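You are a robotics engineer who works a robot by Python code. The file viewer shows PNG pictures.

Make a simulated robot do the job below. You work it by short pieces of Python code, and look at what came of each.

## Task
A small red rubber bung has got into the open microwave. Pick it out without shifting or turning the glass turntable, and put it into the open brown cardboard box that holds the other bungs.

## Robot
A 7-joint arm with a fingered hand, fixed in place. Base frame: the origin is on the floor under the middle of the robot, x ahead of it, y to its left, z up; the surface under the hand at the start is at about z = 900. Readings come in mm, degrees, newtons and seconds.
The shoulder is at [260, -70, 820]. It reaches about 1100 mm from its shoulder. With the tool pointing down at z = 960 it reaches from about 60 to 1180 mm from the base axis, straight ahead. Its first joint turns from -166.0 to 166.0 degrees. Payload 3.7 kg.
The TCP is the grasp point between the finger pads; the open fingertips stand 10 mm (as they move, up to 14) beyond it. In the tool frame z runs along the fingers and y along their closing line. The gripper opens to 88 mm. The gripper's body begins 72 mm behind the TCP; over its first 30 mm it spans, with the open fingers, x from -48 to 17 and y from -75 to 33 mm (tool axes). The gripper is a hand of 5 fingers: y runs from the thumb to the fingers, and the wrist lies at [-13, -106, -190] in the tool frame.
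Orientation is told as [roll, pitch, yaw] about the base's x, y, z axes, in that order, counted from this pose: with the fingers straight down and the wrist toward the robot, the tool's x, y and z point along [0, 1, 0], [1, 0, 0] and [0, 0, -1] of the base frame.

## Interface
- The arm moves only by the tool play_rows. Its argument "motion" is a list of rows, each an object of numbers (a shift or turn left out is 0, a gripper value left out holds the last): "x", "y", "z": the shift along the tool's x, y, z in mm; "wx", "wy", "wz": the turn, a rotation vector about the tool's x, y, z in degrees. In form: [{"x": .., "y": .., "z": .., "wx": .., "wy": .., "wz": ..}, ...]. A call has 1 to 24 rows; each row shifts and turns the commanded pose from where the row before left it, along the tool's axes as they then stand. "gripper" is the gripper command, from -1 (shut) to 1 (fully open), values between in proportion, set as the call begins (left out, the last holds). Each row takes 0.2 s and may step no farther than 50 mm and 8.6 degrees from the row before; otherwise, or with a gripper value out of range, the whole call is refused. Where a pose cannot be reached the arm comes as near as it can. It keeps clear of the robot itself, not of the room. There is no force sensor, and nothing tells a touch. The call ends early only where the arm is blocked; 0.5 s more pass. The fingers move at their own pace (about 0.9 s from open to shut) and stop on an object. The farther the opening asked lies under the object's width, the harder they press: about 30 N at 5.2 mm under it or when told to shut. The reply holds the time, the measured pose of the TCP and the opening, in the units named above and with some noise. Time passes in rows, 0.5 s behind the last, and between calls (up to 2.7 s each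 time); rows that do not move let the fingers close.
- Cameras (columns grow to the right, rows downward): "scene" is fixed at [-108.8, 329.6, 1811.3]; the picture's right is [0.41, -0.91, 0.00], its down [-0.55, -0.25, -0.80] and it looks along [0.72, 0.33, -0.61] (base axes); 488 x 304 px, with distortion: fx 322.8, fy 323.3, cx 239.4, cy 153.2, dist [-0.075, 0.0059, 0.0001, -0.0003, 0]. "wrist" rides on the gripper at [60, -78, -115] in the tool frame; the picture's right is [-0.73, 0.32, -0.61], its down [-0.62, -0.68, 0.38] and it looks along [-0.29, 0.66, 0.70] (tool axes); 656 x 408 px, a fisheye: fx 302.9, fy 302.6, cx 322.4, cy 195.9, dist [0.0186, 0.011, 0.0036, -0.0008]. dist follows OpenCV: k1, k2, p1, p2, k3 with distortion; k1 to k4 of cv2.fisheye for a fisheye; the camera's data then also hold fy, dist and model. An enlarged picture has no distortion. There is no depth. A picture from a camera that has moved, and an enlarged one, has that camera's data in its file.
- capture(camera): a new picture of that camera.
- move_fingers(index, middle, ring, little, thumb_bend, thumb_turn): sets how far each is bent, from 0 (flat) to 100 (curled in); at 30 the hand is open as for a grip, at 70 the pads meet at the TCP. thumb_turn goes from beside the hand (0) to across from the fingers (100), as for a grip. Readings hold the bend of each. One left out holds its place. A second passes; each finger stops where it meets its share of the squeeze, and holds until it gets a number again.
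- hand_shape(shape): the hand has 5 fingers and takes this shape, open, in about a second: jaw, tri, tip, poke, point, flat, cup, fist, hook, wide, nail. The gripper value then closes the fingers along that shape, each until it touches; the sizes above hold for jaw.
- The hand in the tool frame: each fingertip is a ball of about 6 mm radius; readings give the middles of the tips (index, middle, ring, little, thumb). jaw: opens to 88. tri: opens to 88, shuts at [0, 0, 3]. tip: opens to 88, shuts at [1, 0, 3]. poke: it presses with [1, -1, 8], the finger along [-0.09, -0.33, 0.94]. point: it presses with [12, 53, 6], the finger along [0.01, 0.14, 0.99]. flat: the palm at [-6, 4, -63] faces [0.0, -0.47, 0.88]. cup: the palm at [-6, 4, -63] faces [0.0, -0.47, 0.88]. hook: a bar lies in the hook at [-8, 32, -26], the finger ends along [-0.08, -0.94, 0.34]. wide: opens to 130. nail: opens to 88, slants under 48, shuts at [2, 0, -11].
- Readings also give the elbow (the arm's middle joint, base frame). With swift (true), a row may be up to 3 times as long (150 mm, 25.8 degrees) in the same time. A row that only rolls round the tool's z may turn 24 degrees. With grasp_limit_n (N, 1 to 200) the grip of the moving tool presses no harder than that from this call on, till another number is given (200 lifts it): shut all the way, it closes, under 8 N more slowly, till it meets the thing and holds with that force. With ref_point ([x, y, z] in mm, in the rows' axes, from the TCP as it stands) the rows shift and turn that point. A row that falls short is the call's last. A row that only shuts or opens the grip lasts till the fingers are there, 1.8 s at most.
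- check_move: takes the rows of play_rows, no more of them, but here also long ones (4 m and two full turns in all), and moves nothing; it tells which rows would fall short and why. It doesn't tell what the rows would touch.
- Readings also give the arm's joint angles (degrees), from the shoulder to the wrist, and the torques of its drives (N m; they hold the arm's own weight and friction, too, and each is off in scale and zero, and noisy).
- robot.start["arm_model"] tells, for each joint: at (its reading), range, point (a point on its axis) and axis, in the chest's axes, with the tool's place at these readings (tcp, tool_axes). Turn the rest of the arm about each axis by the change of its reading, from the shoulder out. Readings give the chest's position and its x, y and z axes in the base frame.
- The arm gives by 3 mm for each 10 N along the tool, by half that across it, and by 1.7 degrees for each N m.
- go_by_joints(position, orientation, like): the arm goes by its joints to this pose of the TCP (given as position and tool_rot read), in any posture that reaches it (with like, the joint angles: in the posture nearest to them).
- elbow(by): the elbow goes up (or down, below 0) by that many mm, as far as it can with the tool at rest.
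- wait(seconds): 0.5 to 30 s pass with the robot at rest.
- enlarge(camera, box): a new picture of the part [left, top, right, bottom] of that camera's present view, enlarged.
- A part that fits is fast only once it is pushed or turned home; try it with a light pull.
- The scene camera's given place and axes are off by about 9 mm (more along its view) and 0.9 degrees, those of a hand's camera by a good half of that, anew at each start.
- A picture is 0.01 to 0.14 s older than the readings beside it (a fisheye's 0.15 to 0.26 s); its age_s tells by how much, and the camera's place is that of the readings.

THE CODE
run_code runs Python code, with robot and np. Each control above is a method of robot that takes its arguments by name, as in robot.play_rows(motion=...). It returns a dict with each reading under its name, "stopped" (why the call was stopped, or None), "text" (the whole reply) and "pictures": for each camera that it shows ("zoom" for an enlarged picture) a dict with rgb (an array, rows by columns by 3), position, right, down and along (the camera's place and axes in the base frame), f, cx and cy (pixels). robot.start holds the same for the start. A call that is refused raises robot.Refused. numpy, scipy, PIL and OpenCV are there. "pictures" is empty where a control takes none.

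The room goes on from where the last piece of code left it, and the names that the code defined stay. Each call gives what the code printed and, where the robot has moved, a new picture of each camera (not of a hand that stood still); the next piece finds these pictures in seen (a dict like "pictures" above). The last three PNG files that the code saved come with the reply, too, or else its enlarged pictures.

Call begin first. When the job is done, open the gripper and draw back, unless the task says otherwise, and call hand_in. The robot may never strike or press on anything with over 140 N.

Request:
begin()

```text
The code runs in /workdir/runs/start0.
time_s: 0.0
position: [992.4, -168.7, 1074.2]
tool_rot: [0.0, 0.0, 0.0]
grip_width: 87.7
shape: jaw
bend: [30.0, 30.0, 30.0, 30.0, 30.0, 97.0]
fingertips: [[4.7, 48.7, 2.0], [-9.7, 49.7, 2.9], [-23.1, 50.5, -0.2], [-36.1, 48.1, -15.9], [0.2, -50.6, 0.8]]
joint angles: [10.2, 22.9, 0.2, 68.4, 7.5, 52.3, -12.7]
joint torques: [1.87, -24.32, -0.78, -11.22, -0.23, -0.73, 0.44]
elbow: [477.4, -109.3, 1233.7]
chest position: [261.1, -1.0, 819.7]
chest axes: [[1.0, 0.0, -0.0012], [0.0, 1.0, 0.0005], [0.0012, -0.0005, 1.0]]
at 0 s; pictures: scene, wrist
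```

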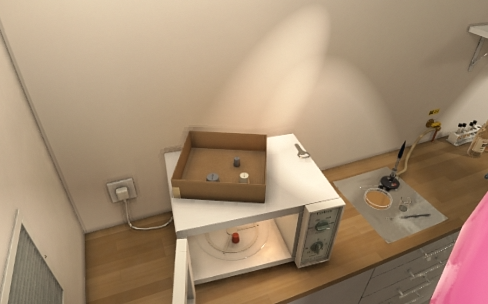

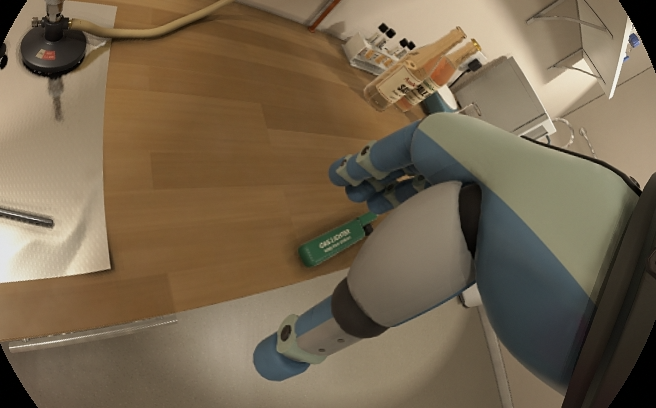

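```python
import json
print({k:v for k,v in robot.start.items() if k not in ('pictures','text')})
for c,p in robot.start['pictures'].items():
    print(c,{k:v for k,v in p.items() if k!='rgb'})
r1=robot.enlarge(camera='scene',box=[150,110,360,304])
r2=robot.enlarge(camera='scene',box=[185,205,305,290])
r3=robot.enlarge(camera='scene',box=[165,120,285,210])
print(r1['text'])
print({k:v for k,v in r1['pictures']['zoom'].items() if k!='rgb'}, r1['pictures']['zoom']['rgb'].shape)
```

```text
{'stopped': None, 'time_s': 0.0, 'position': [992.4, -168.7, 1074.2], 'tool_rot': [0.0, 0.0, 0.0], 'grip_width': 87.7, 'shape': 'jaw', 'bend': [30.0, 30.0, 30.0, 30.0, 30.0, 97.0], 'fingertips': [[4.7, 48.7, 2.0], [-9.7, 49.7, 2.9], [-23.1, 50.5, -0.2], [-36.1, 48.1, -15.9], [0.2, -50.6, 0.8]], 'joint angles': [10.2, 22.9, 0.2, 68.4, 7.5, 52.3, -12.7], 'joint torques': [1.87, -24.32, -0.78, -11.22, -0.23, -0.73, 0.44], 'elbow': [477.4, -109.3, 1233.7], 'chest position': [261.1, -1.0, 819.7], 'chest axes': [[1.0, 0.0, -0.0012], [0.0, 1.0, 0.0005], [0.0012, -0.0005, 1.0]], 'arm_model': {'at': [10.25, 22.93, 0.24, 68.41, 7.52, 52.3, -12.71], 'range': [[-164.0, 164.0], [-84.0, 118.0], [-147.0, 147.0], [2.0, 147.0], [-164.0, 164.0], [-115.0, 115.0], [-172.0, 172.0]], 'point': [[-0.8, -69.7, -159.3], [-1.0, -69.6, 0.7], [52.5, -79.2, 129.6], [215.3, -108.4, 414.2], [346.4, -131.7, 453.1], [623.3, -180.6, 446.9], [665.6, -180.7, 391.1]], 'axis': [[0.0012, -0.0005, -1.0], [0.1779, 0.9841, -0.0003], [0.3823, -0.0689, 0.9215], [0.1741, 0.9847, 0.0013], [0.9845, -0.1741, -0.0221], [0.1755, 0.9756, 0.1322], [0.6032, -0.0004, -0.7976]], 'slides': [False, False, False, False, False, False, False], 'tcp': [729.6, -168.1, 257.3], 'tool_axes': [[0.0, 1.0, -0.0005], [1.0, 0.0, 0.0017], [0.0017, -0.0005,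 -1.0]]}}
scene {'position': array([-108.8,  329.6, 1811.3]), 'right': array([ 0.4136, -0.9105,  0.    ]), 'down': array([-0.551 , -0.2503, -0.7961]), 'along': array([ 0.7248,  0.3292, -0.6052]), 'f': 322.8, 'cx': 239.4, 'cy': 153.2, 'fy': 323.3, 'dist': array([-0.075 ,  0.0059,  0.0001, -0.0003,  0.    ]), 'model': 'radial', 'age_s': 0.105}
wrist {'position': array([ 912.8, -110.7, 1187.9]), 'right': array([ 0.3229, -0.7258,  0.6074]), 'down': array([-0.6816, -0.6236, -0.3827]), 'along': array([ 0.6566, -0.2905, -0.6961]), 'f': 302.9, 'cx': 322.4, 'cy': 195.9, 'fy': 302.6, 'dist': array([ 0.0186,  0.011 ,  0.0036, -0.0008]), 'model': 'fisheye', 'age_s': 0.22}
1.55 times; it has an f, cx and cy of its own
{'position': array([-108.8,  329.6, 1811.3]), 'right': array([ 0.4136, -0.9105,  0.    ]), 'down': array([-0.551 , -0.2503, -0.7961]), 'along': array([ 0.7248,  0.3292, -0.6052]), 'f': 501.2, 'cx': 218.6, 'cy': 67.7, 'age_s': 0.105} (308, 488, 3)
at 0 s; pictures: 002_zoom.png, 003_zoom.png, 004_zoom.png
```

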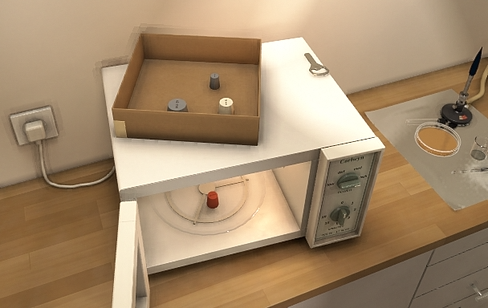

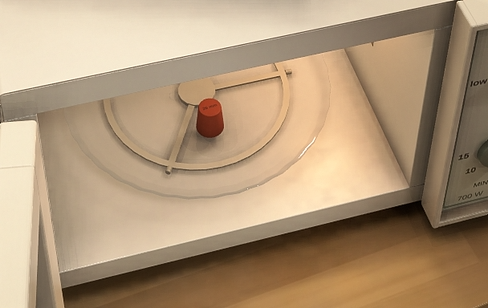

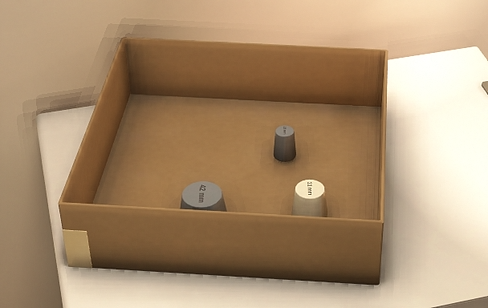

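```python
import cv2
from PIL import Image
from scipy.spatial.transform import Rotation as Rot
np.set_printoptions(precision=1,suppress=True)
def ray(p,u,v):
    f=p['f'];fy=p.get('fy',f)
    K=np.array([[f,0,p['cx']],[0,fy,p['cy']],[0,0,1.]])
    if p.get('model')=='fisheye':
        xd=(u-p['cx'])/f; yd=(v-p['cy'])/fy
        td=np.hypot(xd,yd); k=p['dist']; t=td
        for i in range(30):
            t=td/(1+k[0]*t**2+k[1]*t**4+k[2]*t**6+k[3]*t**8)
        d=np.array([np.sin(t)*xd/max(td,1e-9),np.sin(t)*yd/max(td,1e-9),np.cos(t)])
    elif 'dist' in p and p['dist'] is not None:
        x,y=cv2.undistortPoints(np.array([[[u,v]]],float),K,np.array(p['dist']))[0,0]
        d=np.array([x,y,1.])
    else:
        d=np.array([(u-p['cx'])/f,(v-p['cy'])/fy,1.])
    w=d[0]*np.array(p['right'])+d[1]*np.array(p['down'])+d[2]*np.array(p['along'])
    return np.array(p['position'],float),w/np.linalg.norm(w)
def hit(p,u,v,val,ax=2):
    o,d=ray(p,u,v); return o+d*(val-o[ax])/d[ax]
def proj(p,P):
    q=np.array(P,float)-p['position']
    x,y,z=q@p['right'],q@p['down'],q@p['along']
    f=p['f'];fy=p.get('fy',f)
    if p.get('model')=='fisheye':
        r=np.hypot(x,y);t=np.arctan2(r,z);k=p['dist']
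        td=t*(1+k[0]*t**2+k[1]*t**4+k[2]*t**6+k[3]*t**8)
        return np.array([p['cx']+f*td*x/r,p['cy']+fy*td*y/r])
    x/=z;y/=z
    if 'dist' in p:
        k=p['dist'];r2=x*x+y*y;s=1+k[0]*r2+k[1]*r2*r2
        x,y=x*s+2*k[2]*x*y+k[3]*(r2+2*x*x),y*s+k[2]*(r2+2*y*y)+2*k[3]*x*y
    return np.array([p['cx']+f*x,p['cy']+fy*y])
def tri(obs):
    A=np.zeros((3,3));b=np.zeros(3)
    for p,u,v in obs:
        o,d=ray(p,u,v);M=np.eye(3)-np.outer(d,d);A+=M;b+=M@o
    X=np.linalg.solve(A,b)
    return X,[round(float(np.linalg.norm(np.cross(X-ray(*o)[0],ray(*o)[1]))),1) for o in obs]
def save(p,name,s=2,pts=None):
    im=cv2.resize(p['rgb'],None,fx=s,fy=s,interpolation=cv2.INTER_CUBIC)
    if pts is not None:
        for P in pts:
            u,v=proj(p,P); cv2.circle(im,(int((u+.5)*s),int((v+.5)*s)),3,(0,255,0),1)
    Image.fromarray(im).save(name)
Z1=r1['pictures']['zoom'];Z2=r2['pictures']['zoom'];Z3=r3['pictures']['zoom']
S0=robot.start['pictures']['scene']
print('front right bottom',hit(Z1,310,247,910),hit(Z1,360,235,910))
print('floor front edge',hit(Z2,60,275,930),hit(Z2,410,190,930))
for z in (1130,1150,1170,1190): print(z,hit(Z1,119,190,z),hit(Z1,378,137,z),hit(Z1,302,38,z),hit(Z1,102,68,z))
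for z in (940,950,960): print('bung',z,hit(Z2,210,128,z))
print('counter edge',hit(S0,290,300,900),hit(S0,465,225,900))
save(Z1,'a.png',2.5)
save(S0,'b.png',2.5)
```

```text
front right bottom [502.  404.2 910. ] [571.7 318.  910. ]
floor front edge [314.8 671.9 930. ] [514.7 430.1 930. ]
1130 [ 324.3  712.3 1130. ] [ 634.3  334.4 1130. ] [ 900.   564.7 1130. ] [ 597.9  938.  1130. ]
1150 [ 311.5  701.1 1150. ] [ 612.5  334.2 1150. ] [ 870.4  557.8 1150. ] [ 577.1  920.1 1150. ]
1170 [ 298.8  689.8 1170. ] [ 590.7  334.1 1170. ] [ 840.8  550.9 1170. ] [ 556.4  902.3 1170. ]
1190 [ 286.1  678.6 1190. ] [ 568.9  334.  1190. ] [ 811.2  544.  1190. ] [ 535.7  884.4 1190. ]
bung 940 [495.  617.6 940. ]
bung 950 [488.  614.3 950. ]
bung 960 [481.1 611.  960. ]
counter edge [393.3 393.4 900. ] [ 928.5 -124.4  900. ]
at 0 s; pictures: a.png, b.png
```

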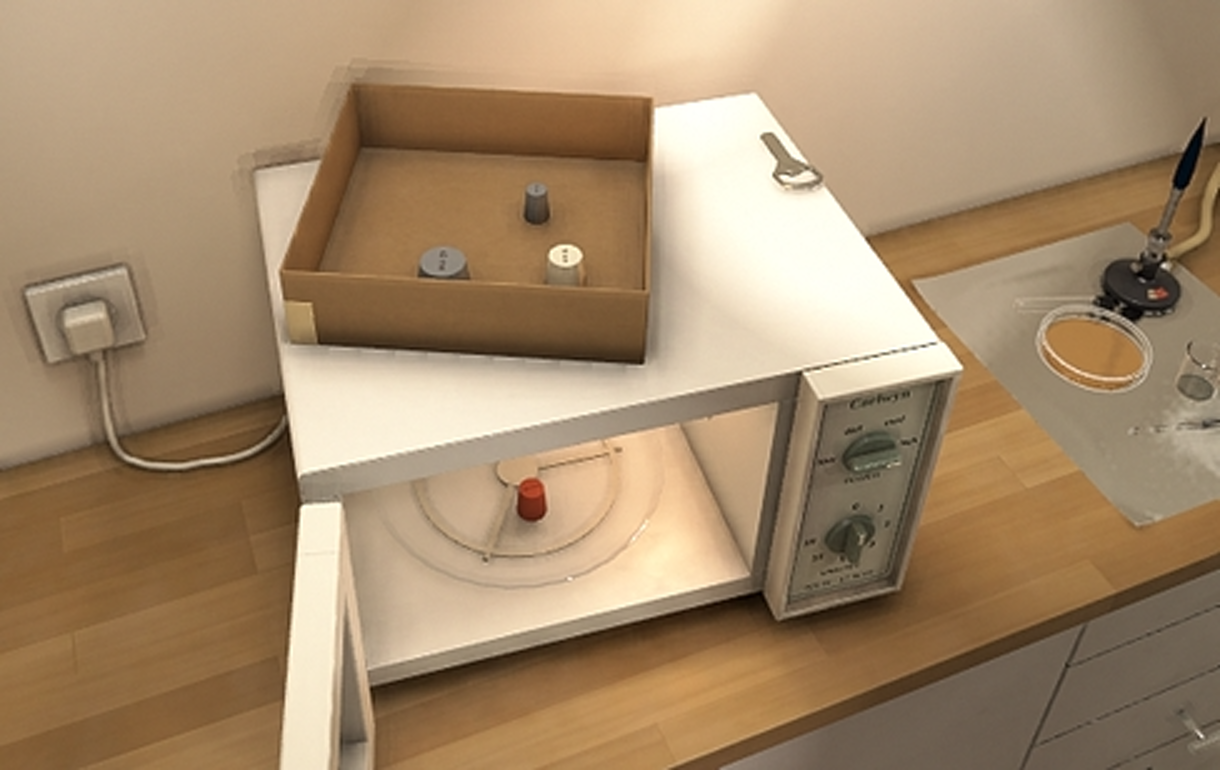

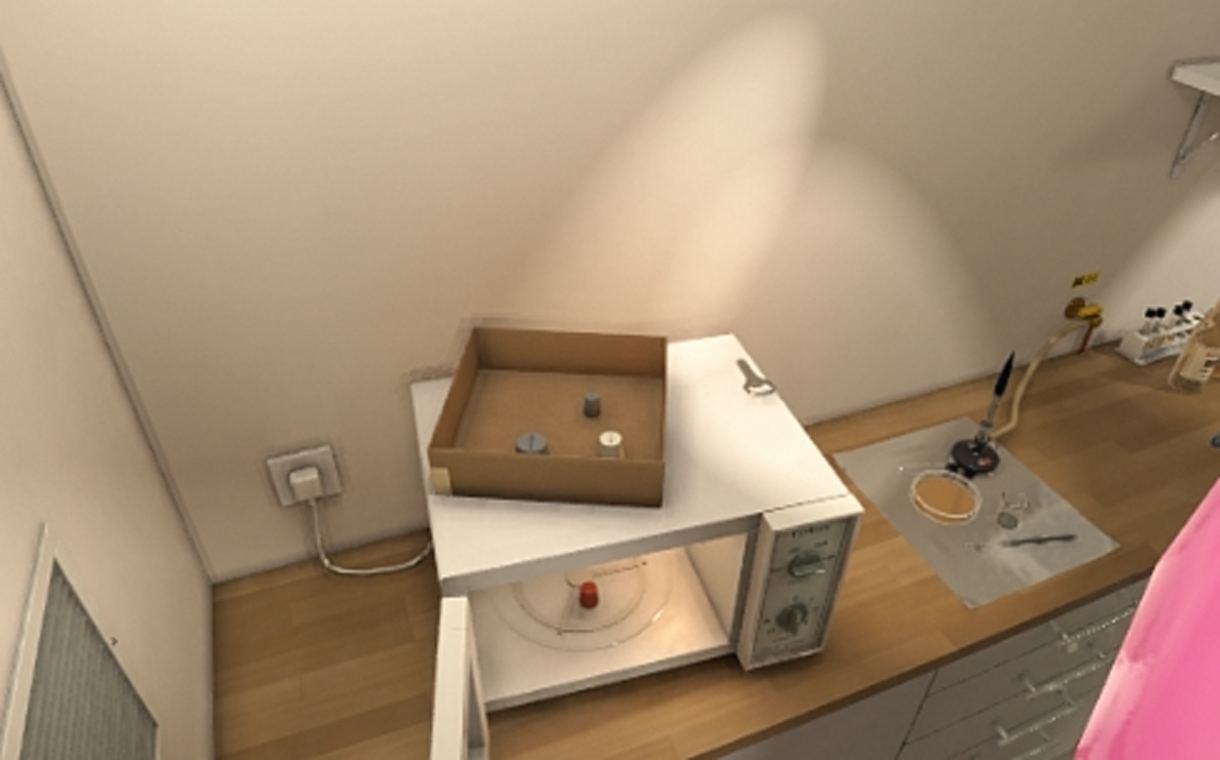

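```python
R0=np.array([[0,1,0],[1,0,0],[0,0,-1.]]).T
def Rof(rpy): return Rot.from_euler('xyz',rpy,degrees=True).as_matrix()@R0
def rpyof(R): return Rot.from_matrix(R@R0.T).as_euler('xyz',degrees=True)
last=robot.start
def pose(r=None):
    r=r or last
    return np.array(r['position'],float),Rof(r['tool_rot'])
def rows_to(P0,Ra,P1,Rb,step=40,ang=7):
    rv=Rot.from_matrix(Ra.T@Rb).as_rotvec()
    n=int(max(1,np.ceil(np.linalg.norm(P1-P0)/step),np.ceil(np.degrees(np.linalg.norm(rv))/ang)))
    rows=[];R=Ra.copy()
    for i in range(n):
        d=R.T@((P1-P0)/n);w=np.degrees(rv/n)
        rows.append(dict(x=float(d[0]),y=float(d[1]),z=float(d[2]),wx=float(w[0]),wy=float(w[1]),wz=float(w[2])))
        R=R@Rot.from_rotvec(rv/n).as_matrix()
    return rows
def show(r):
    print({k:r[k] for k in ('stopped','time_s','position','tool_rot','grip_width','joint angles','joint torques','elbow') if k in r})
def go(P,R=None,step=40,ang=7,**kw):
    global last
    P0,Ra=pose()
    if R is None:R=Ra
    rows=rows_to(P0,Ra,np.array(P,float),R,step,ang)
    for i in range(0,len(rows),24):
        last=robot.play_rows(motion=rows[i:i+24],**kw)
        if last['stopped']: break
    show(last);return last
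def toolR(head,tilt,xup=True):
    # z heading (deg), tilt from vertical, y horizontal
    h=np.radians(head);t=np.radians(tilt)
    z=np.array([np.cos(h)*np.sin(t),np.sin(h)*np.sin(t),-np.cos(t)])
    y=np.array([np.sin(h),-np.cos(h),0])*(1 if xup else -1)
    return np.array([np.cross(y,z),y,z]).T
am=robot.start['arm_model'];CH=np.array(robot.start['chest position']);CA=np.array(robot.start['chest axes']).T
def fk(q):
    T=np.eye(4);pts=[]
    for i in range(7):
        p=np.array(am['point'][i]);a=np.array(am['axis'][i]);a=a/np.linalg.norm(a)
        pts.append(CH+CA@(T[:3,:3]@p+T[:3,3]))
        Ri=Rot.from_rotvec(a*np.radians(q[i]-am['at'][i])).as_matrix()
        Ti=np.eye(4);Ti[:3,:3]=Ri;Ti[:3,3]=p-Ri@p;T=T@Ti
    return CH+CA@(T[:3,:3]@np.array(am['tcp'])+T[:3,3]),CA@T[:3,:3]@np.array(am['tool_axes']).T,np.array(pts)
print(fk(robot.start['joint angles']))
for u,v in [(120,202),(137,201),(112,307),(137,307)]: print('door',hit(Z1,u,v,1160))
for u,v in [(112,108),(259,117),(261,39),(141,34)]: print('box rim',hit(Z1,u,v,1250))
for u,v in [(115,137),(257,144),(258,65),(144,59)]: print('box floor',hit(Z1,u,v,1180))
print('burner',hit(Z1,456,117,905))
for xup,head in ((True,90),(False,20)):
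    R=toolR(head,48,xup);print(R,rpyof(R),R@[-13,-106,-190],R@[60,-78,-115],R@[-.29,.66,.7])
```

```text
(array([ 990.9, -169. , 1076.5]), array([[-0.,  1.,  0.],
       [ 1.,  0., -0.],
       [-0.,  0., -1.]]), array([[ 260.1,  -70.6,  660.4],
       [ 260.1,  -70.6,  820.4],
       [ 313.7,  -80.2,  949.2],
       [ 476.7, -109.4, 1233.7],
       [ 607.8, -132.7, 1272.5],
       [ 884.7, -181.5, 1266.2],
       [ 927. , -181.6, 1210.3]]))
door [ 285.7  680.7 1160. ]
door [ 298.5  657.2 1160. ]
door [ 138.3  596.2 1160. ]
door [ 151.9  566.2 1160. ]
box rim [ 388.2  751.3 1250. ]
box rim [ 469.3  519.5 1250. ]
box rim [ 684.9  596.9 1250. ]
box rim [ 601.2  825.1 1250. ]
box floor [ 388.2  755.7 1180. ]
box floor [ 475.8  522.  1180. ]
box floor [ 689.9  601.7 1180. ]
box floor [ 609.4  830.3 1180. ]
burner [1040.2  161.6  905. ]
[[ 0.   1.   0. ]
 [ 0.7 -0.   0.7]
 [ 0.7  0.  -0.7]] [48.  0. -0.] [-106.  -149.9  117.5] [-78.  -45.3 121.5] [ 0.7  0.3 -0.7]
[[-0.6 -0.3  0.7]
 [-0.2  0.9  0.3]
 [-0.7 -0.  -0.7]] [-48.   0. 110.] [ -88.3 -144.9  136.8] [ -91.4 -116.3   32.4] [ 0.4  0.9 -0.3]
at 0 s; pictures: none, as the robot has not moved
```

```python
from scipy.optimize import least_squares
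rng=np.array(am['range'])
def ik(P,R,q0,w=0.02):
    q0=np.array(q0,float)
    def f(q):
        p,r,_=fk(q)
        return np.r_[p-P,np.degrees(Rot.from_matrix(r.T@R).as_rotvec())*5,w*(q-q0)]
    s=least_squares(f,np.clip(q0,rng[:,0]+1,rng[:,1]-1),bounds=(rng[:,0],rng[:,1]))
    return s.x,np.linalg.norm(s.fun[:6])
B=np.array([488,614,965.])
nn=np.array([np.cos(np.radians(39.6)),np.sin(np.radians(39.6)),0]);rr=np.array([nn[1],-nn[0],0])
O=np.array([415,551,0.])
def mw(P): d=np.array(P)-O; return np.array([d@rr,d@nn,P[2]])
print('bung in mw',mw(B))
for xup,head,tilt in ((True,90,48),(True,80,45),(False,20,48),(False,10,48),(False,10,55)):
    R=toolR(head,tilt,xup)
    for P in (B,B-nn*230+[0,0,60]):
        q,e=ik(P,R,[-70,10,0,110,0,0,0]);print(xup,head,tilt,q,round(e,2),[mw(p) for p in fk(q)[2][3:]])
```

```text
bung in mw [ -2.   96.4 965. ]
True 90 48 [-65.7  16.7  14.  104.2  98.7 -31.4 -22.1] 0.03 [array([ 295. , -364.6, 1255.4]), array([ 207.5, -261.5, 1224.6]), array([  45.6,  -80.5, 1082.6]), array([  40.6,  -21.6, 1045.2])]
True 90 48 [-86.3  -4.8  11.1 121.1 111.5 -45.5 -21.8] 0.02 [array([ 373.4, -520.3, 1288.6]), array([ 257.7, -446.8, 1267.4]), array([  45.6, -310.5, 1142.6]), array([  40.5, -251.6, 1105.2])]
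True 80 45 [-66.1  19.1  17.6 100.  105.4 -44.9 -24.1] 0.02 [array([ 284.1, -351. , 1248.1]), array([ 189.1, -253.2, 1222.5]), array([  10. ,  -81.3, 1090.3]), array([  16.6,  -23.9, 1050.7])]
True 80 45 [-85.9  -1.4  14.6 116.5 116.7 -58.  -20.8] 0.02 [array([ 352.1, -503.3, 1287.6]), array([ 232.1, -436.1, 1269.4]), array([  10. , -311.2, 1150.3]), array([  16.6, -253.9, 1110.7])]
False 20 48 [-90.   17.  -17.8 101.2 -33.4   6.5 -20. ] 0.01 [array([ 253.7, -394.4, 1254.6]), array([ 180.6, -278.9, 1230.7]), array([  53.3,  -64.1, 1101.3]), array([  27.5,  -10.7, 1064. ])]
False 20 48 [-74.   -5.6  19.9 118.8 -62.   25.8  15.7] 0.02 [array([ 372. , -528.8, 1288.4]), array([ 260.4, -447.7, 1273.8]), array([  53.4, -294. , 1161.4]), array([  27.5, -240.7, 1124. ])]
False 10 48 [-105.7   20.6  -35.1   99.3  -41.    11.8   -2.1] 0.02 [array([ 210.5, -414.2, 1244.8]), array([ 139.9, -296.6, 1223.9]), array([  24.7,  -71.2, 1101.4]), array([   8.5,  -14.2, 1064. ])]
False 10 48 [-80.1  -2.9  17.7 116.3 -66.1  37.9  26. ] 0.02 [array([ 360. , -511.5, 1288.2]), array([ 242.9, -438.6, 1273.7]), array([  24.7, -301.2, 1161.4]), array([   8.5, -244.2, 1124. ])]
False 10 55 [-123.3   27.9  -58.6  101.6  -26.     4.4  -13.4] 0.02 [array([ 148.2, -454.2, 1222.4]), array([  91.2, -329.4, 1201.5]), array([  16.9,  -84.8, 1084.2]), array([   2.9,  -24.1, 1052.2])]
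False 10 55 [-82.5  -2.2  17.7 118.1 -76.6  42.   32.3] 0.02 [array([ 355.8, -507.9, 1287.9]), array([ 236.4, -440.2, 1267.6]), array([  17. , -314.8, 1144.2]), array([   2.9, -254.1, 1112.2])]
at 0 s; pictures: none, as the robot has not moved
```

```python
def W(r,n,z): return O+rr*r+nn*n+np.array([0,0,z])
Rv=toolR(15,50,False)
way=[(np.array([740,-90,1130.]),Rof([-10,0,25])),(np.array([500,190,1130.]),Rof([-30,0,70])),(W(20,-170,1080),Rv)]
P0,Ra=pose();rows=[]
for P,R in way:
    rows+=rows_to(P0,Ra,P,R,100,15);P0,Ra=P,R
print(robot.check_move(motion=rows)['text'])
go(*way[0]);go(*way[1])
```

```text
every row is in reach
fingertips at the last pose, as now bent (base frame): [[281.0, 474.0, 1076.0], [291.0, 478.0, 1086.0], [297.0, 479.0, 1098.0], [294.0, 477.0, 1119.0], [309.0, 379.0, 1080.0]]
{'stopped': None, 'time_s': 2.6, 'position': [737.4, -86.1, 1132.9], 'tool_rot': [-9.9, 0.1, 24.8], 'grip_width': 87.3, 'joint angles': [11.3, -10.0, 3.9, 100.7, 15.3, 53.7, -40.5], 'joint torques': [1.79, -7.79, -1.11, -10.97, -0.05, -0.7, 0.41], 'elbow': [220.3, -60.9, 1285.9]}
{'stopped': None, 'time_s': 5.2, 'position': [501.0, 185.0, 1128.2], 'tool_rot': [-30.1, 0.2, 70.1], 'grip_width': 87.3, 'joint angles': [-8.6, -34.3, 22.6, 117.5, 20.1, 48.8, -54.7], 'joint torques': [1.7, 4.71, -4.06, -10.56, -0.13, -0.79, 0.48], 'elbow': [25.9, -90.4, 1227.0]}
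at 5 s; pictures: scene, wrist
```

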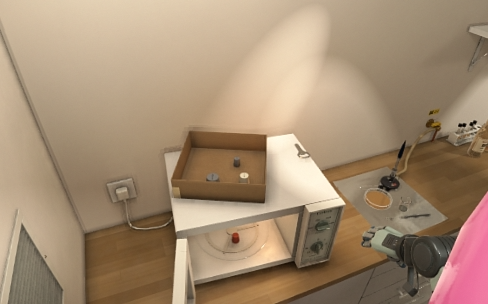

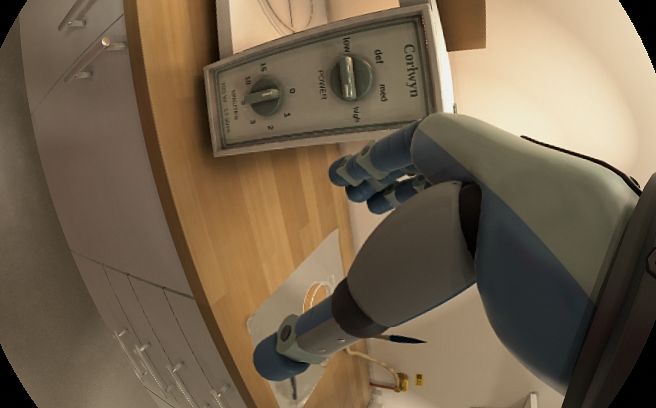

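```python
V0=seen['wrist']
go(W(60,-185,1090),Rv)
```

```text
{'stopped': None, 'time_s': 7.8, 'position': [311.1, 386.6, 1088.3], 'tool_rot': [-50.3, -0.2, 105.3], 'grip_width': 87.3, 'joint angles': [-20.5, -34.8, 48.9, 120.2, 22.7, 25.4, -59.8], 'joint torques': [1.63, 8.28, -6.91, -10.37, -0.35, -0.99, 0.47], 'elbow': [20.7, -122.9, 1217.6]}
at 8 s; pictures: scene, wrist
```

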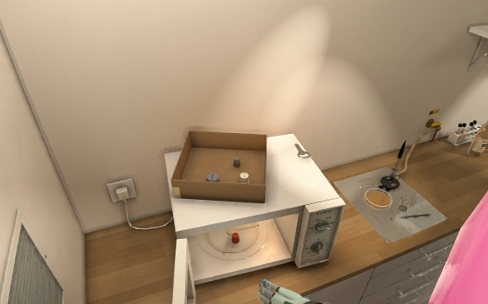

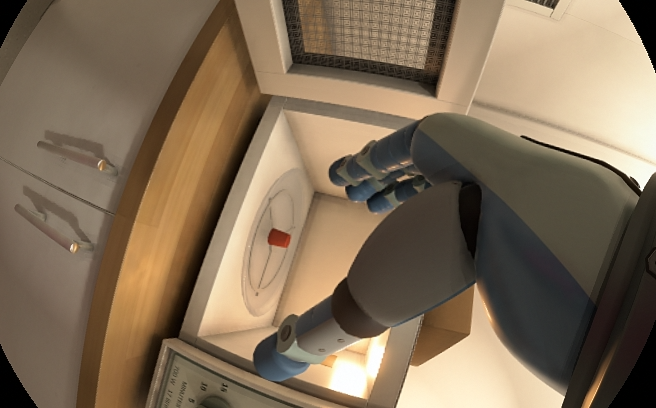

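```python
V1=robot.capture(camera='wrist')['pictures']['wrist']
ZA=robot.enlarge(camera='wrist',box=[245,210,315,266])['pictures']['zoom']
ZS=robot.enlarge(camera='scene',box=[205,220,265,258])['pictures']['zoom']
print({k:v for k,v in ZA.items() if k!='rgb'},ZA['rgb'].shape)
print({k:v for k,v in ZS.items() if k!='rgb'},ZS['rgb'].shape)
save(V1,'a.png',2);save(ZA,'b.png',1);save(ZS,'c.png',2)
```

```text
{'position': array([ 208. ,  278. , 1116.4]), 'right': array([-0.1,  0.3,  0.9]), 'down': array([ 0.8, -0.5,  0.2]), 'along': array([ 0.5,  0.8, -0.2]), 'f': 2447.2, 'cx': 682.6, 'cy': -23.7, 'age_s': 0.246} (656, 656, 3)
{'position': array([-108.8,  329.6, 1811.3]), 'right': array([ 0.4, -0.9,  0. ]), 'down': array([-0.6, -0.3, -0.8]), 'along': array([ 0.7,  0.3, -0.6]), 'f': 2572.2, 'cx': 279.3, 'cy': -533.1, 'age_s': 0.098} (308, 488, 3)
at 8 s; pictures: a.png, b.png, c.png
```

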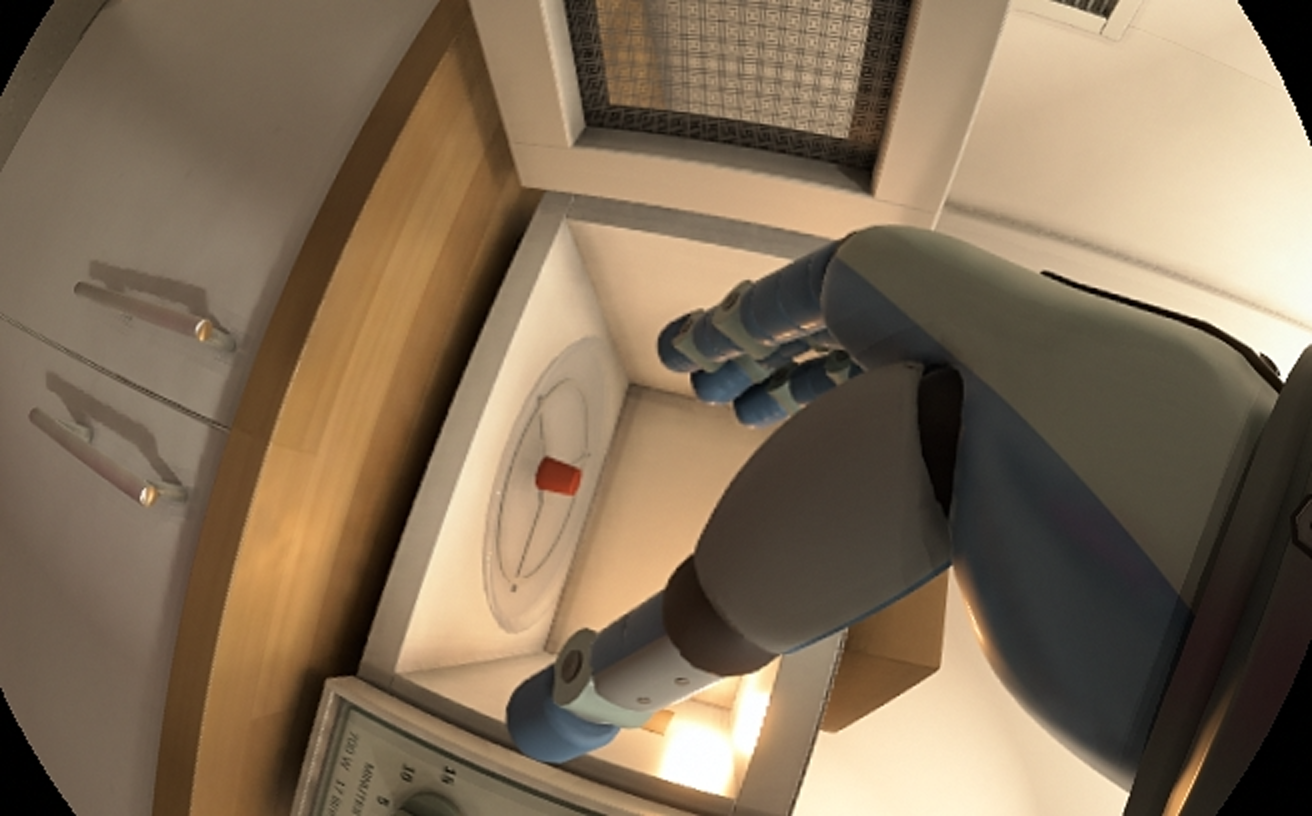

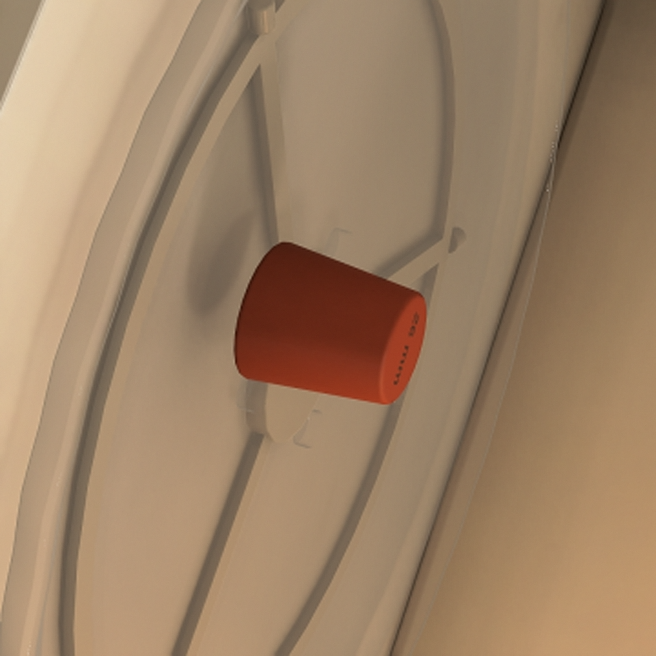

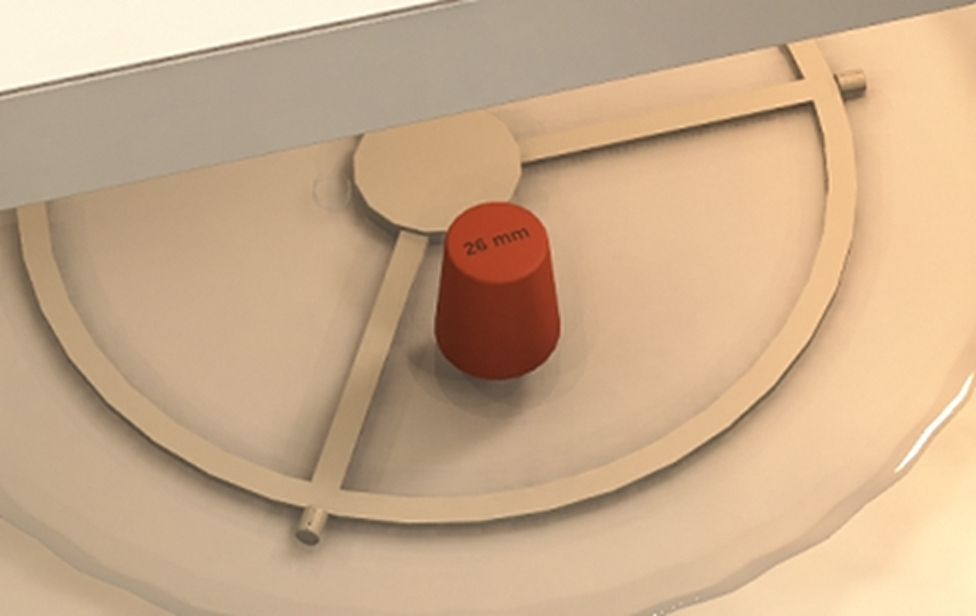

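```python
top,e=tri([(ZA,403,347),(ZS,249,121)]);print('top',top,e,mw(top))
bot,e=tri([(ZA,264,311),(ZS,248.5,165)]);print('bot',bot,e,mw(bot))
d=np.linalg.norm(top-ZS['position']);print('dia top, bot', 52/2572*((top-ZS['position'])@ZS['along']),62.5/2572*((bot-ZS['position'])@ZS['along']))
# cavity corners
for name,obs in dict(floorR=[(V1,397/2,672/2),(Z2,409,188)],
   panelBL=[(V1,329/2,680/2),(Z1,781/2.5,617/2.5),(V0,205,67)],
   panelBR=[(V0,214,156),(Z1,901/2.5,589/2.5)],
   panelTL=[(V0,430,4),(Z1,817/2.5,393/2.5)],
   ceilR=[(V1,735/2,797/2),(Z1,780/2.5,402/2.5)],
   boxFRbottom=[(V1,830/2,731/2),(Z1,645/2.5,361/2.5)],
   boxFRtop=[(V1,940/2,667/2),(Z1,648/2.5,293/2.5)],
   rollerR=[(V1,514/2,589/2),(ZS,426,41)],
   rollerF=[(ZA,262,15),(ZS,155,263)]).items():
    X,e=tri(obs);print(name,X,e,mw(X))
for z in (930,940): print('floorL',mw(hit(V1,566/2,219/2,z)),'floorR',mw(hit(V1,397/2,672/2,z)),'backL',mw(hit(V1,629/2,384/2,z)),'backR',mw(hit(V1,548/2,652/2,z)))
```

```text
top [499.2 608.9 980.4] [11.5, 11.5] [  9.1 101.8 980.4]
bot [500.2 609.5 951.7] [11.9, 11.9] [  9.2 103.  951.7]
dia top, bot 20.934886172365836 25.607894048682187
floorR [510.8 419.5 949.2] [12.2, 12.2] [162.4 -10.  949.2]
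panelBL [496.7 389.5 929. ] [11.3, 10.0, 2.0] [176.5 -40.  929. ]
panelBR [574.4 317.1 910.6] [3.4, 3.4] [281.9 -26.3 910.6]
panelTL [ 500.   402.6 1181.5] [4.3, 4.3] [ 168.5  -29.1 1181.5]
ceilR [ 512.9  419.6 1148.4] [10.8, 10.8] [ 163.7   -8.3 1148.4]
boxFRbottom [ 492.1  489.4 1186.5] [35.5, 35.5] [  96.7   20.2 1186.5]
boxFRtop [ 481.  512. 1247.] [11.2, 11.2] [  72.1   26.  1247. ]
rollerR [594.3 566.6 945.1] [12.7, 12.7] [102.3 148.1 945.1]
rollerF [448.9 628.6 941.2] [11.1, 11.1] [-38.2  75.6 941.2]
floorL [-160.2   30.9  930. ] floorR [186.9  31.7 930. ] backL [-152.9  364.8  930. ] backR [192.3 393.4 930. ]
floorL [-147.4   11.4  940. ] floorR [181.1  12.1 940. ] backL [-140.5  327.4  940. ] backR [186.2 354.4 940. ]
at 8 s; pictures: none, as the robot has not moved
```

```python
def redc(p):
    im=p['rgb'].astype(int)
    m=((im[...,0]>1.9*im[...,1])&(im[...,0]>2.2*im[...,2])&(im[...,0]>45)).astype(np.uint8)
    n,lab,st,c=cv2.connectedComponentsWithStats(m)
    i=1+np.argmax(st[1:,4]);return c[i],st[i],(lab==i)
views=[]
def look(target,half=38):
    r=robot.capture(camera='wrist');V=r['pictures']['wrist']
    u,v=proj(V,target)
    rz=robot.enlarge(camera='wrist',box=[int(u-half),int(v-half),int(u+half),int(v+half)])
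    Z=rz['pictures']['zoom']
    views.append(dict(V=V,Z=Z,pose=pose(last)))
    print(len(views)-1,'pred',proj(Z,target),'red',redc(Z)[:2])
    return V,Z
views.append(dict(V=V1,Z=ZA,pose=pose(last)))
Bc=(top+bot)/2
last=robot.hand_shape(shape='tri');print(last['text'])
go(W(-20,-120,1040),toolR(10,50,False))
V,Z=look(Bc);save(V,'a.png',2);save(Z,'b.png',1)
```

```text
time_s: 8.7
position: [311.1, 386.5, 1088.3]
tool_rot: [-50.3, -0.2, 105.3]
grip_width: 86.2
shape: tri
bend: [31.0, 30.0, 92.0, 93.0, 30.0, 97.0]
fingertips: [[6.5, 49.4, 1.8], [-6.6, 49.5, 3.0], [-20.5, -7.3, -42.7], [-30.5, -6.5, -47.9], [0.2, -50.6, 0.8]]
joint angles: [-20.5, -34.8, 48.9, 120.2, 22.7, 25.4, -59.8]
joint torques: [1.86, 7.68, -6.93, -10.36, -0.35, -0.91, 0.48]
elbow: [20.7, -122.9, 1217.6]
chest position: [261.0, 0.6, 819.8]
chest axes: [[1.0, 0.0, -0.0005], [0.0, 1.0, 0.0], [0.0005, 0.0, 1.0]]
{'stopped': None, 'time_s': 12.7, 'position': [307.1, 488.9, 1039.4], 'tool_rot': [-50.1, 0.2, 99.9], 'grip_width': 86.2, 'joint angles': [-55.4, -0.8, 43.5, 112.4, -66.7, 40.5, 24.4], 'joint torques': [1.47, -9.37, -1.1, -10.65, -0.81, 0.0, 0.46], 'elbow': [250.6, -32.6, 1287.9]}
1 pred [347.2 316.9] red (array([358.6, 396. ]), array([  247,   290,   227,   203, 32656], dtype=int32))
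at 13 s; pictures: scene, wrist, a.png, b.png
```

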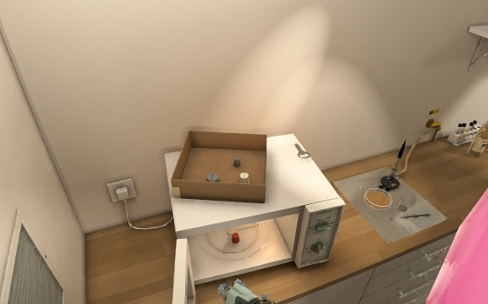

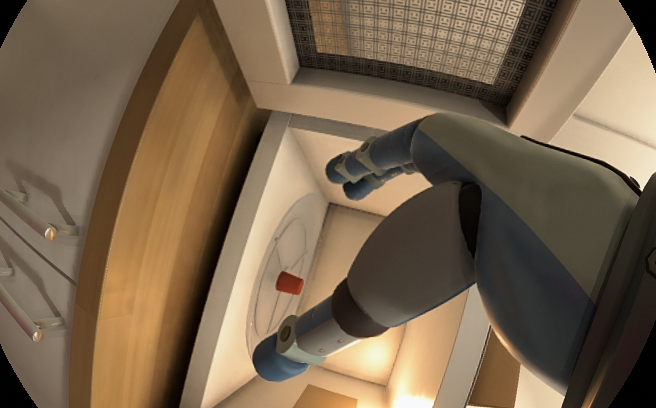

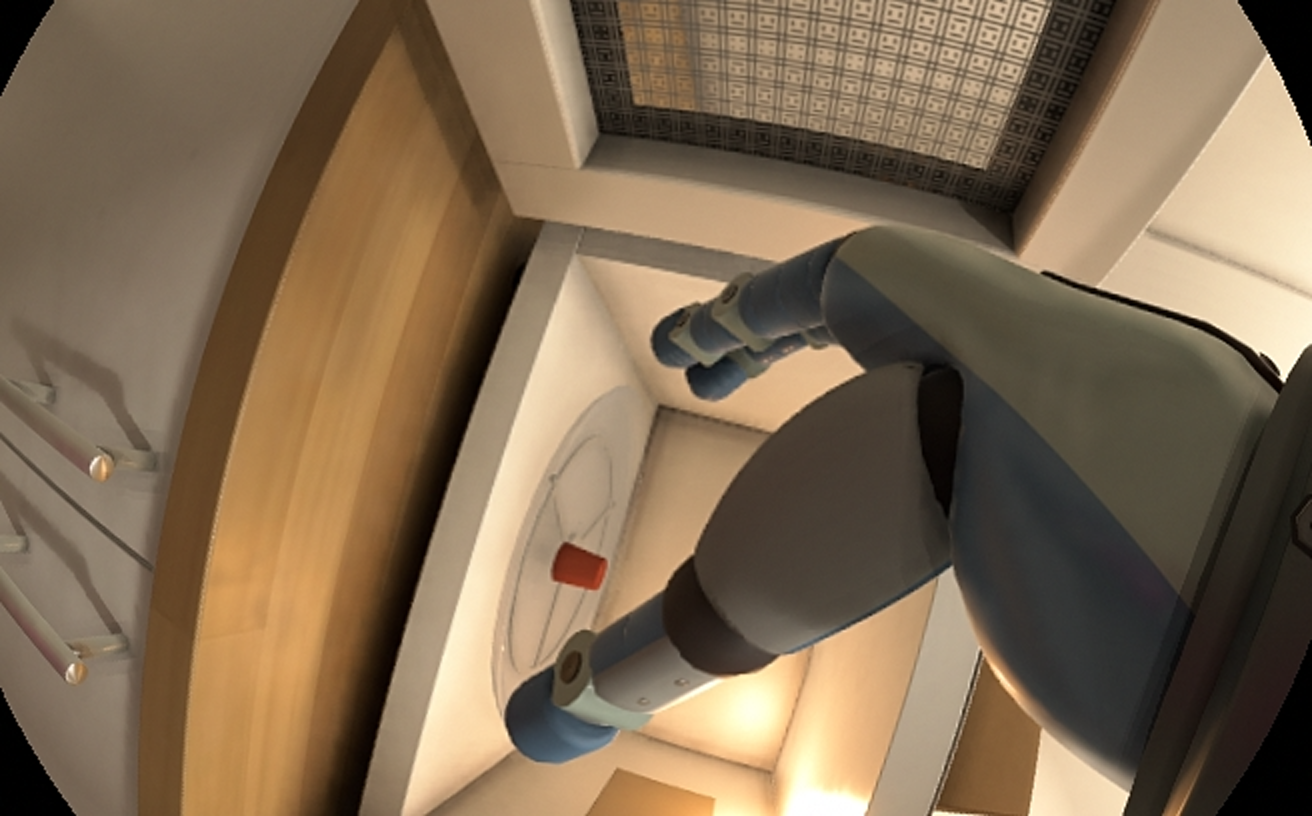

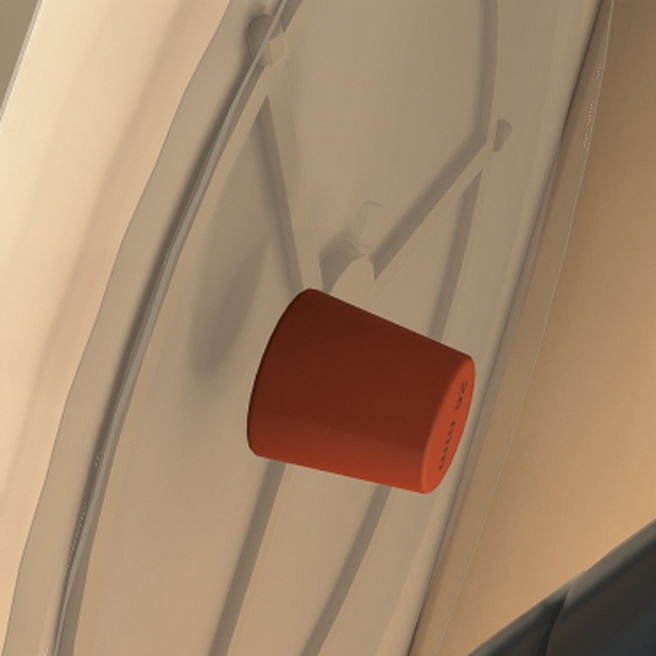

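```python
def keypts(P,R):
    k=dict(cam=[60,-78,-115],wrist=[-13,-106,-190],idx=[6.5,49,2],thumb=[0,-50,1],knuck=[-48,45,-60],flange=[-13,-64,-134])
    return {n:mw(np.array(P)+R@np.array(v)) for n,v in k.items()}
A,Bv=views[0],views[1]
for name,obs in dict(top=[(A['Z'],403,347),(Bv['Z'],449,425)],bot=[(A['Z'],264,311),(Bv['Z'],282,373)],
  rollF=[(A['Z'],262,15),(Bv['Z'],267,40)],rollB=[(A['Z'],456,239),(Bv['Z'],501,135)],
  floorL=[(A['V'],566/2,219/2),(Bv['V'],577/2,254/2)],backL=[(A['V'],629/2,384/2),(Bv['V'],659/2,406/2)]).items():
    X,e=tri(obs);print(name,X,e,mw(X))
for P,R in [(W(60,-80,1060),toolR(35,40,False)),(W(-10,-60,1010),toolR(15,50,False)),(Bc,toolR(12,50,False))]:
    print(keypts(P,R))
for t in [[6.5, 49.4, 1.8], [-6.6, 49.5, 3.0],[0.2, -50.6, 0.8],[0,0,0]]:
    P,R=Bv['pose'];print(t,proj(Bv['V'],P+R@t)*2)
```

```text
top [504.5 599.3 986.7] [0.8, 0.8] [ 19.9  99.7 986.7]
bot [506.1 599.9 958.3] [0.7, 0.7] [ 20.4 101.4 958.3]
rollF [455.  619.9 948. ] [0.5, 0.5] [-27.5  74.7 948. ]
rollB [580.1 723.1 949.3] [0.9, 0.9] [-27.4 236.9 949.3]
floorL [328.6 668.2 942.1] [0.5, 0.5] [-145.4    8.2  942.1]
backL [571.3 859.3 944.7] [2.1, 2.1] [-137.9  317.   944.7]
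{'cam': array([ 128.1, -205.8, 1109.5]), 'wrist': array([ 156.7, -200.3, 1213.9]), 'idx': array([  10.9,  -79.8, 1054.3]), 'thumb': array([ 109.9,  -83.4, 1059.2]), 'knuck': array([  15. ,  -78.2, 1136.8]), 'flange': array([ 117.7, -161.1, 1171. ])}
{'cam': array([   8.2, -207.6, 1038. ]), 'wrist': array([  29.3, -228.9, 1142.1]), 'idx': array([ -55.7,  -42. , 1003.7]), 'thumb': array([  35.8,  -80.1, 1009.4]), 'knuck': array([ -57.2,  -55. , 1085.3]), 'flange': array([   8.9, -172.4, 1106.1])}
{'cam': array([ 19.6, -46. , 994. ]), 'wrist': array([  39.6,  -68.3, 1098.1]), 'idx': array([-35.5, 122.7, 959.8]), 'thumb': array([ 53.8,  79.9, 965.4]), 'knuck': array([ -37.7,  109.8, 1041.4]), 'flange': array([  22.2,  -10.8, 1062.1])}
[6.5, 49.4, 1.8] [672.  365.9]
[-6.6, 49.5, 3.0] [699.6 394.3]
[0.2, -50.6, 0.8] [555.2 691.9]
[0, 0, 0] [636.8 507.7]
at 13 s; pictures: none, as the robot has not moved
```

```python
Bc=np.array([505.3,599.6,972.5])
go(W(60,-110,1050),toolR(35,42,False))
V,Z=look(Bc);save(V,'a.png',2);save(Z,'b.png',1)
```

```text
{'stopped': None, 'time_s': 13.8, 'position': [368.0, 434.7, 1049.9], 'tool_rot': [-41.9, -0.3, 125.0], 'grip_width': 86.2, 'joint angles': [-81.6, -11.2, -2.8, 118.8, 10.5, 19.2, -69.1], 'joint torques': [2.23, -7.27, -0.4, -11.6, -0.29, -0.8, 0.46], 'elbow': [254.8, -119.5, 1286.3]}
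2 pred [340.9 314.7] red (array([335.7, 318.8]), array([  228,   217,   226,   194, 32510], dtype=int32))
at 14 s; pictures: scene, wrist, a.png, b.png
```

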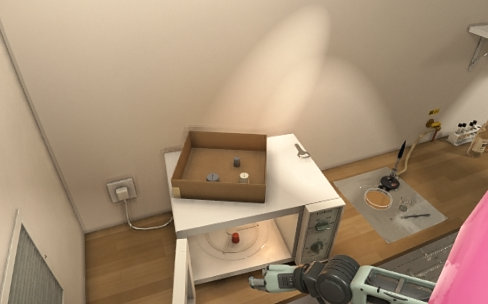

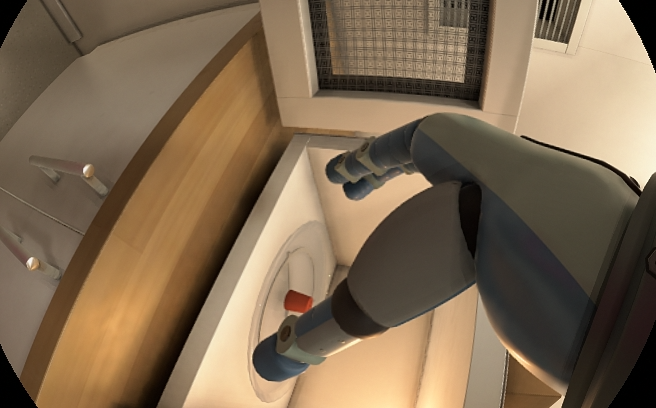

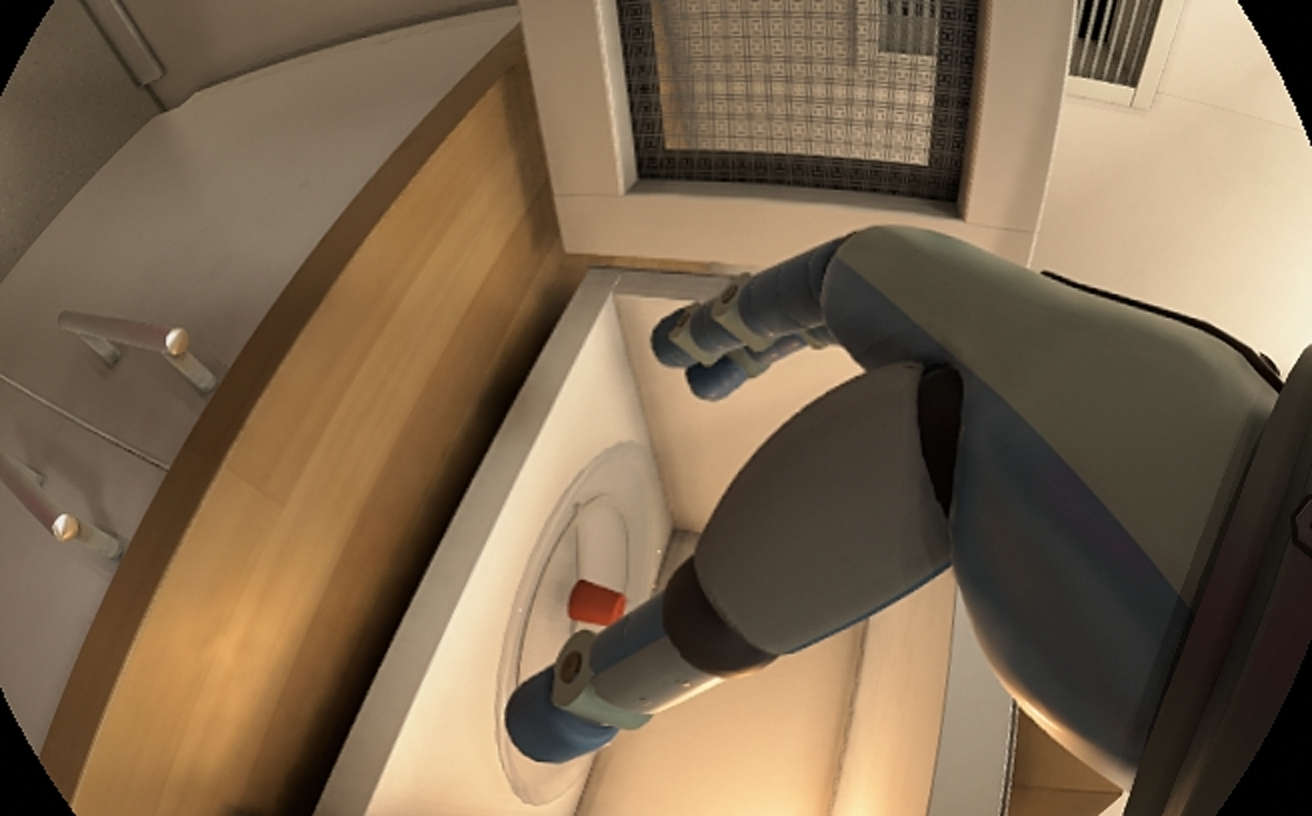

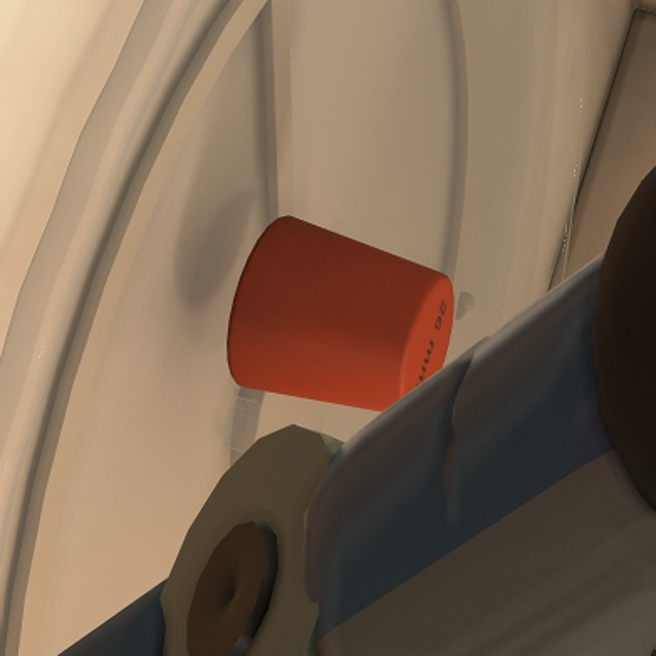

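```python
last=robot.play_rows(motion=[{}]*3,gripper=-0.47);print(last['text'])
ZH=robot.enlarge(camera='scene',box=[235,225,385,304])['pictures']['zoom']
ZF=robot.enlarge(camera='wrist',box=[260,180,420,330])['pictures']['zoom']
P,R=pose()
pts=[P+R@t for t in last['fingertips']]+[P]
save(ZH,'a.png',2.5,pts+list(fk(last['joint angles'])[2][4:])+[P+R@[60,-78,-115]]);save(ZF,'b.png',1.3,pts)
print(ZH['f'],(fk(last['joint angles'])[2][5]-ZH['position'])@ZH['along'])
```

```text
time_s: 15.8
position: [368.2, 434.7, 1049.7]
tool_rot: [-41.9, -0.1, 124.9]
grip_width: 22.8
shape: tri
bend: [59.0, 59.0, 95.0, 96.0, 60.0, 100.0]
fingertips: [[6.9, 16.9, 2.9], [-7.3, 18.0, 3.0], [-20.9, -6.1, -48.1], [-31.6, -7.5, -52.1], [-0.3, -19.4, 2.0]]
joint angles: [-81.4, -11.2, -2.6, 118.7, 10.3, 19.2, -68.8]
joint torques: [1.56, -6.86, -0.53, -11.24, -0.27, -0.84, 0.51]
elbow: [255.0, -118.9, 1283.5]
joints allow a turn about the tool's z of: [60.0, -160.0]
chest position: [261.2, 0.6, 819.8]
chest axes: [[1.0, 0.0, -0.0007], [0.0, 1.0, 0.0], [0.0007, 0.0, 1.0]]
1015.8 672.43792606005
at 16 s; pictures: scene, wrist, a.png, b.png
```

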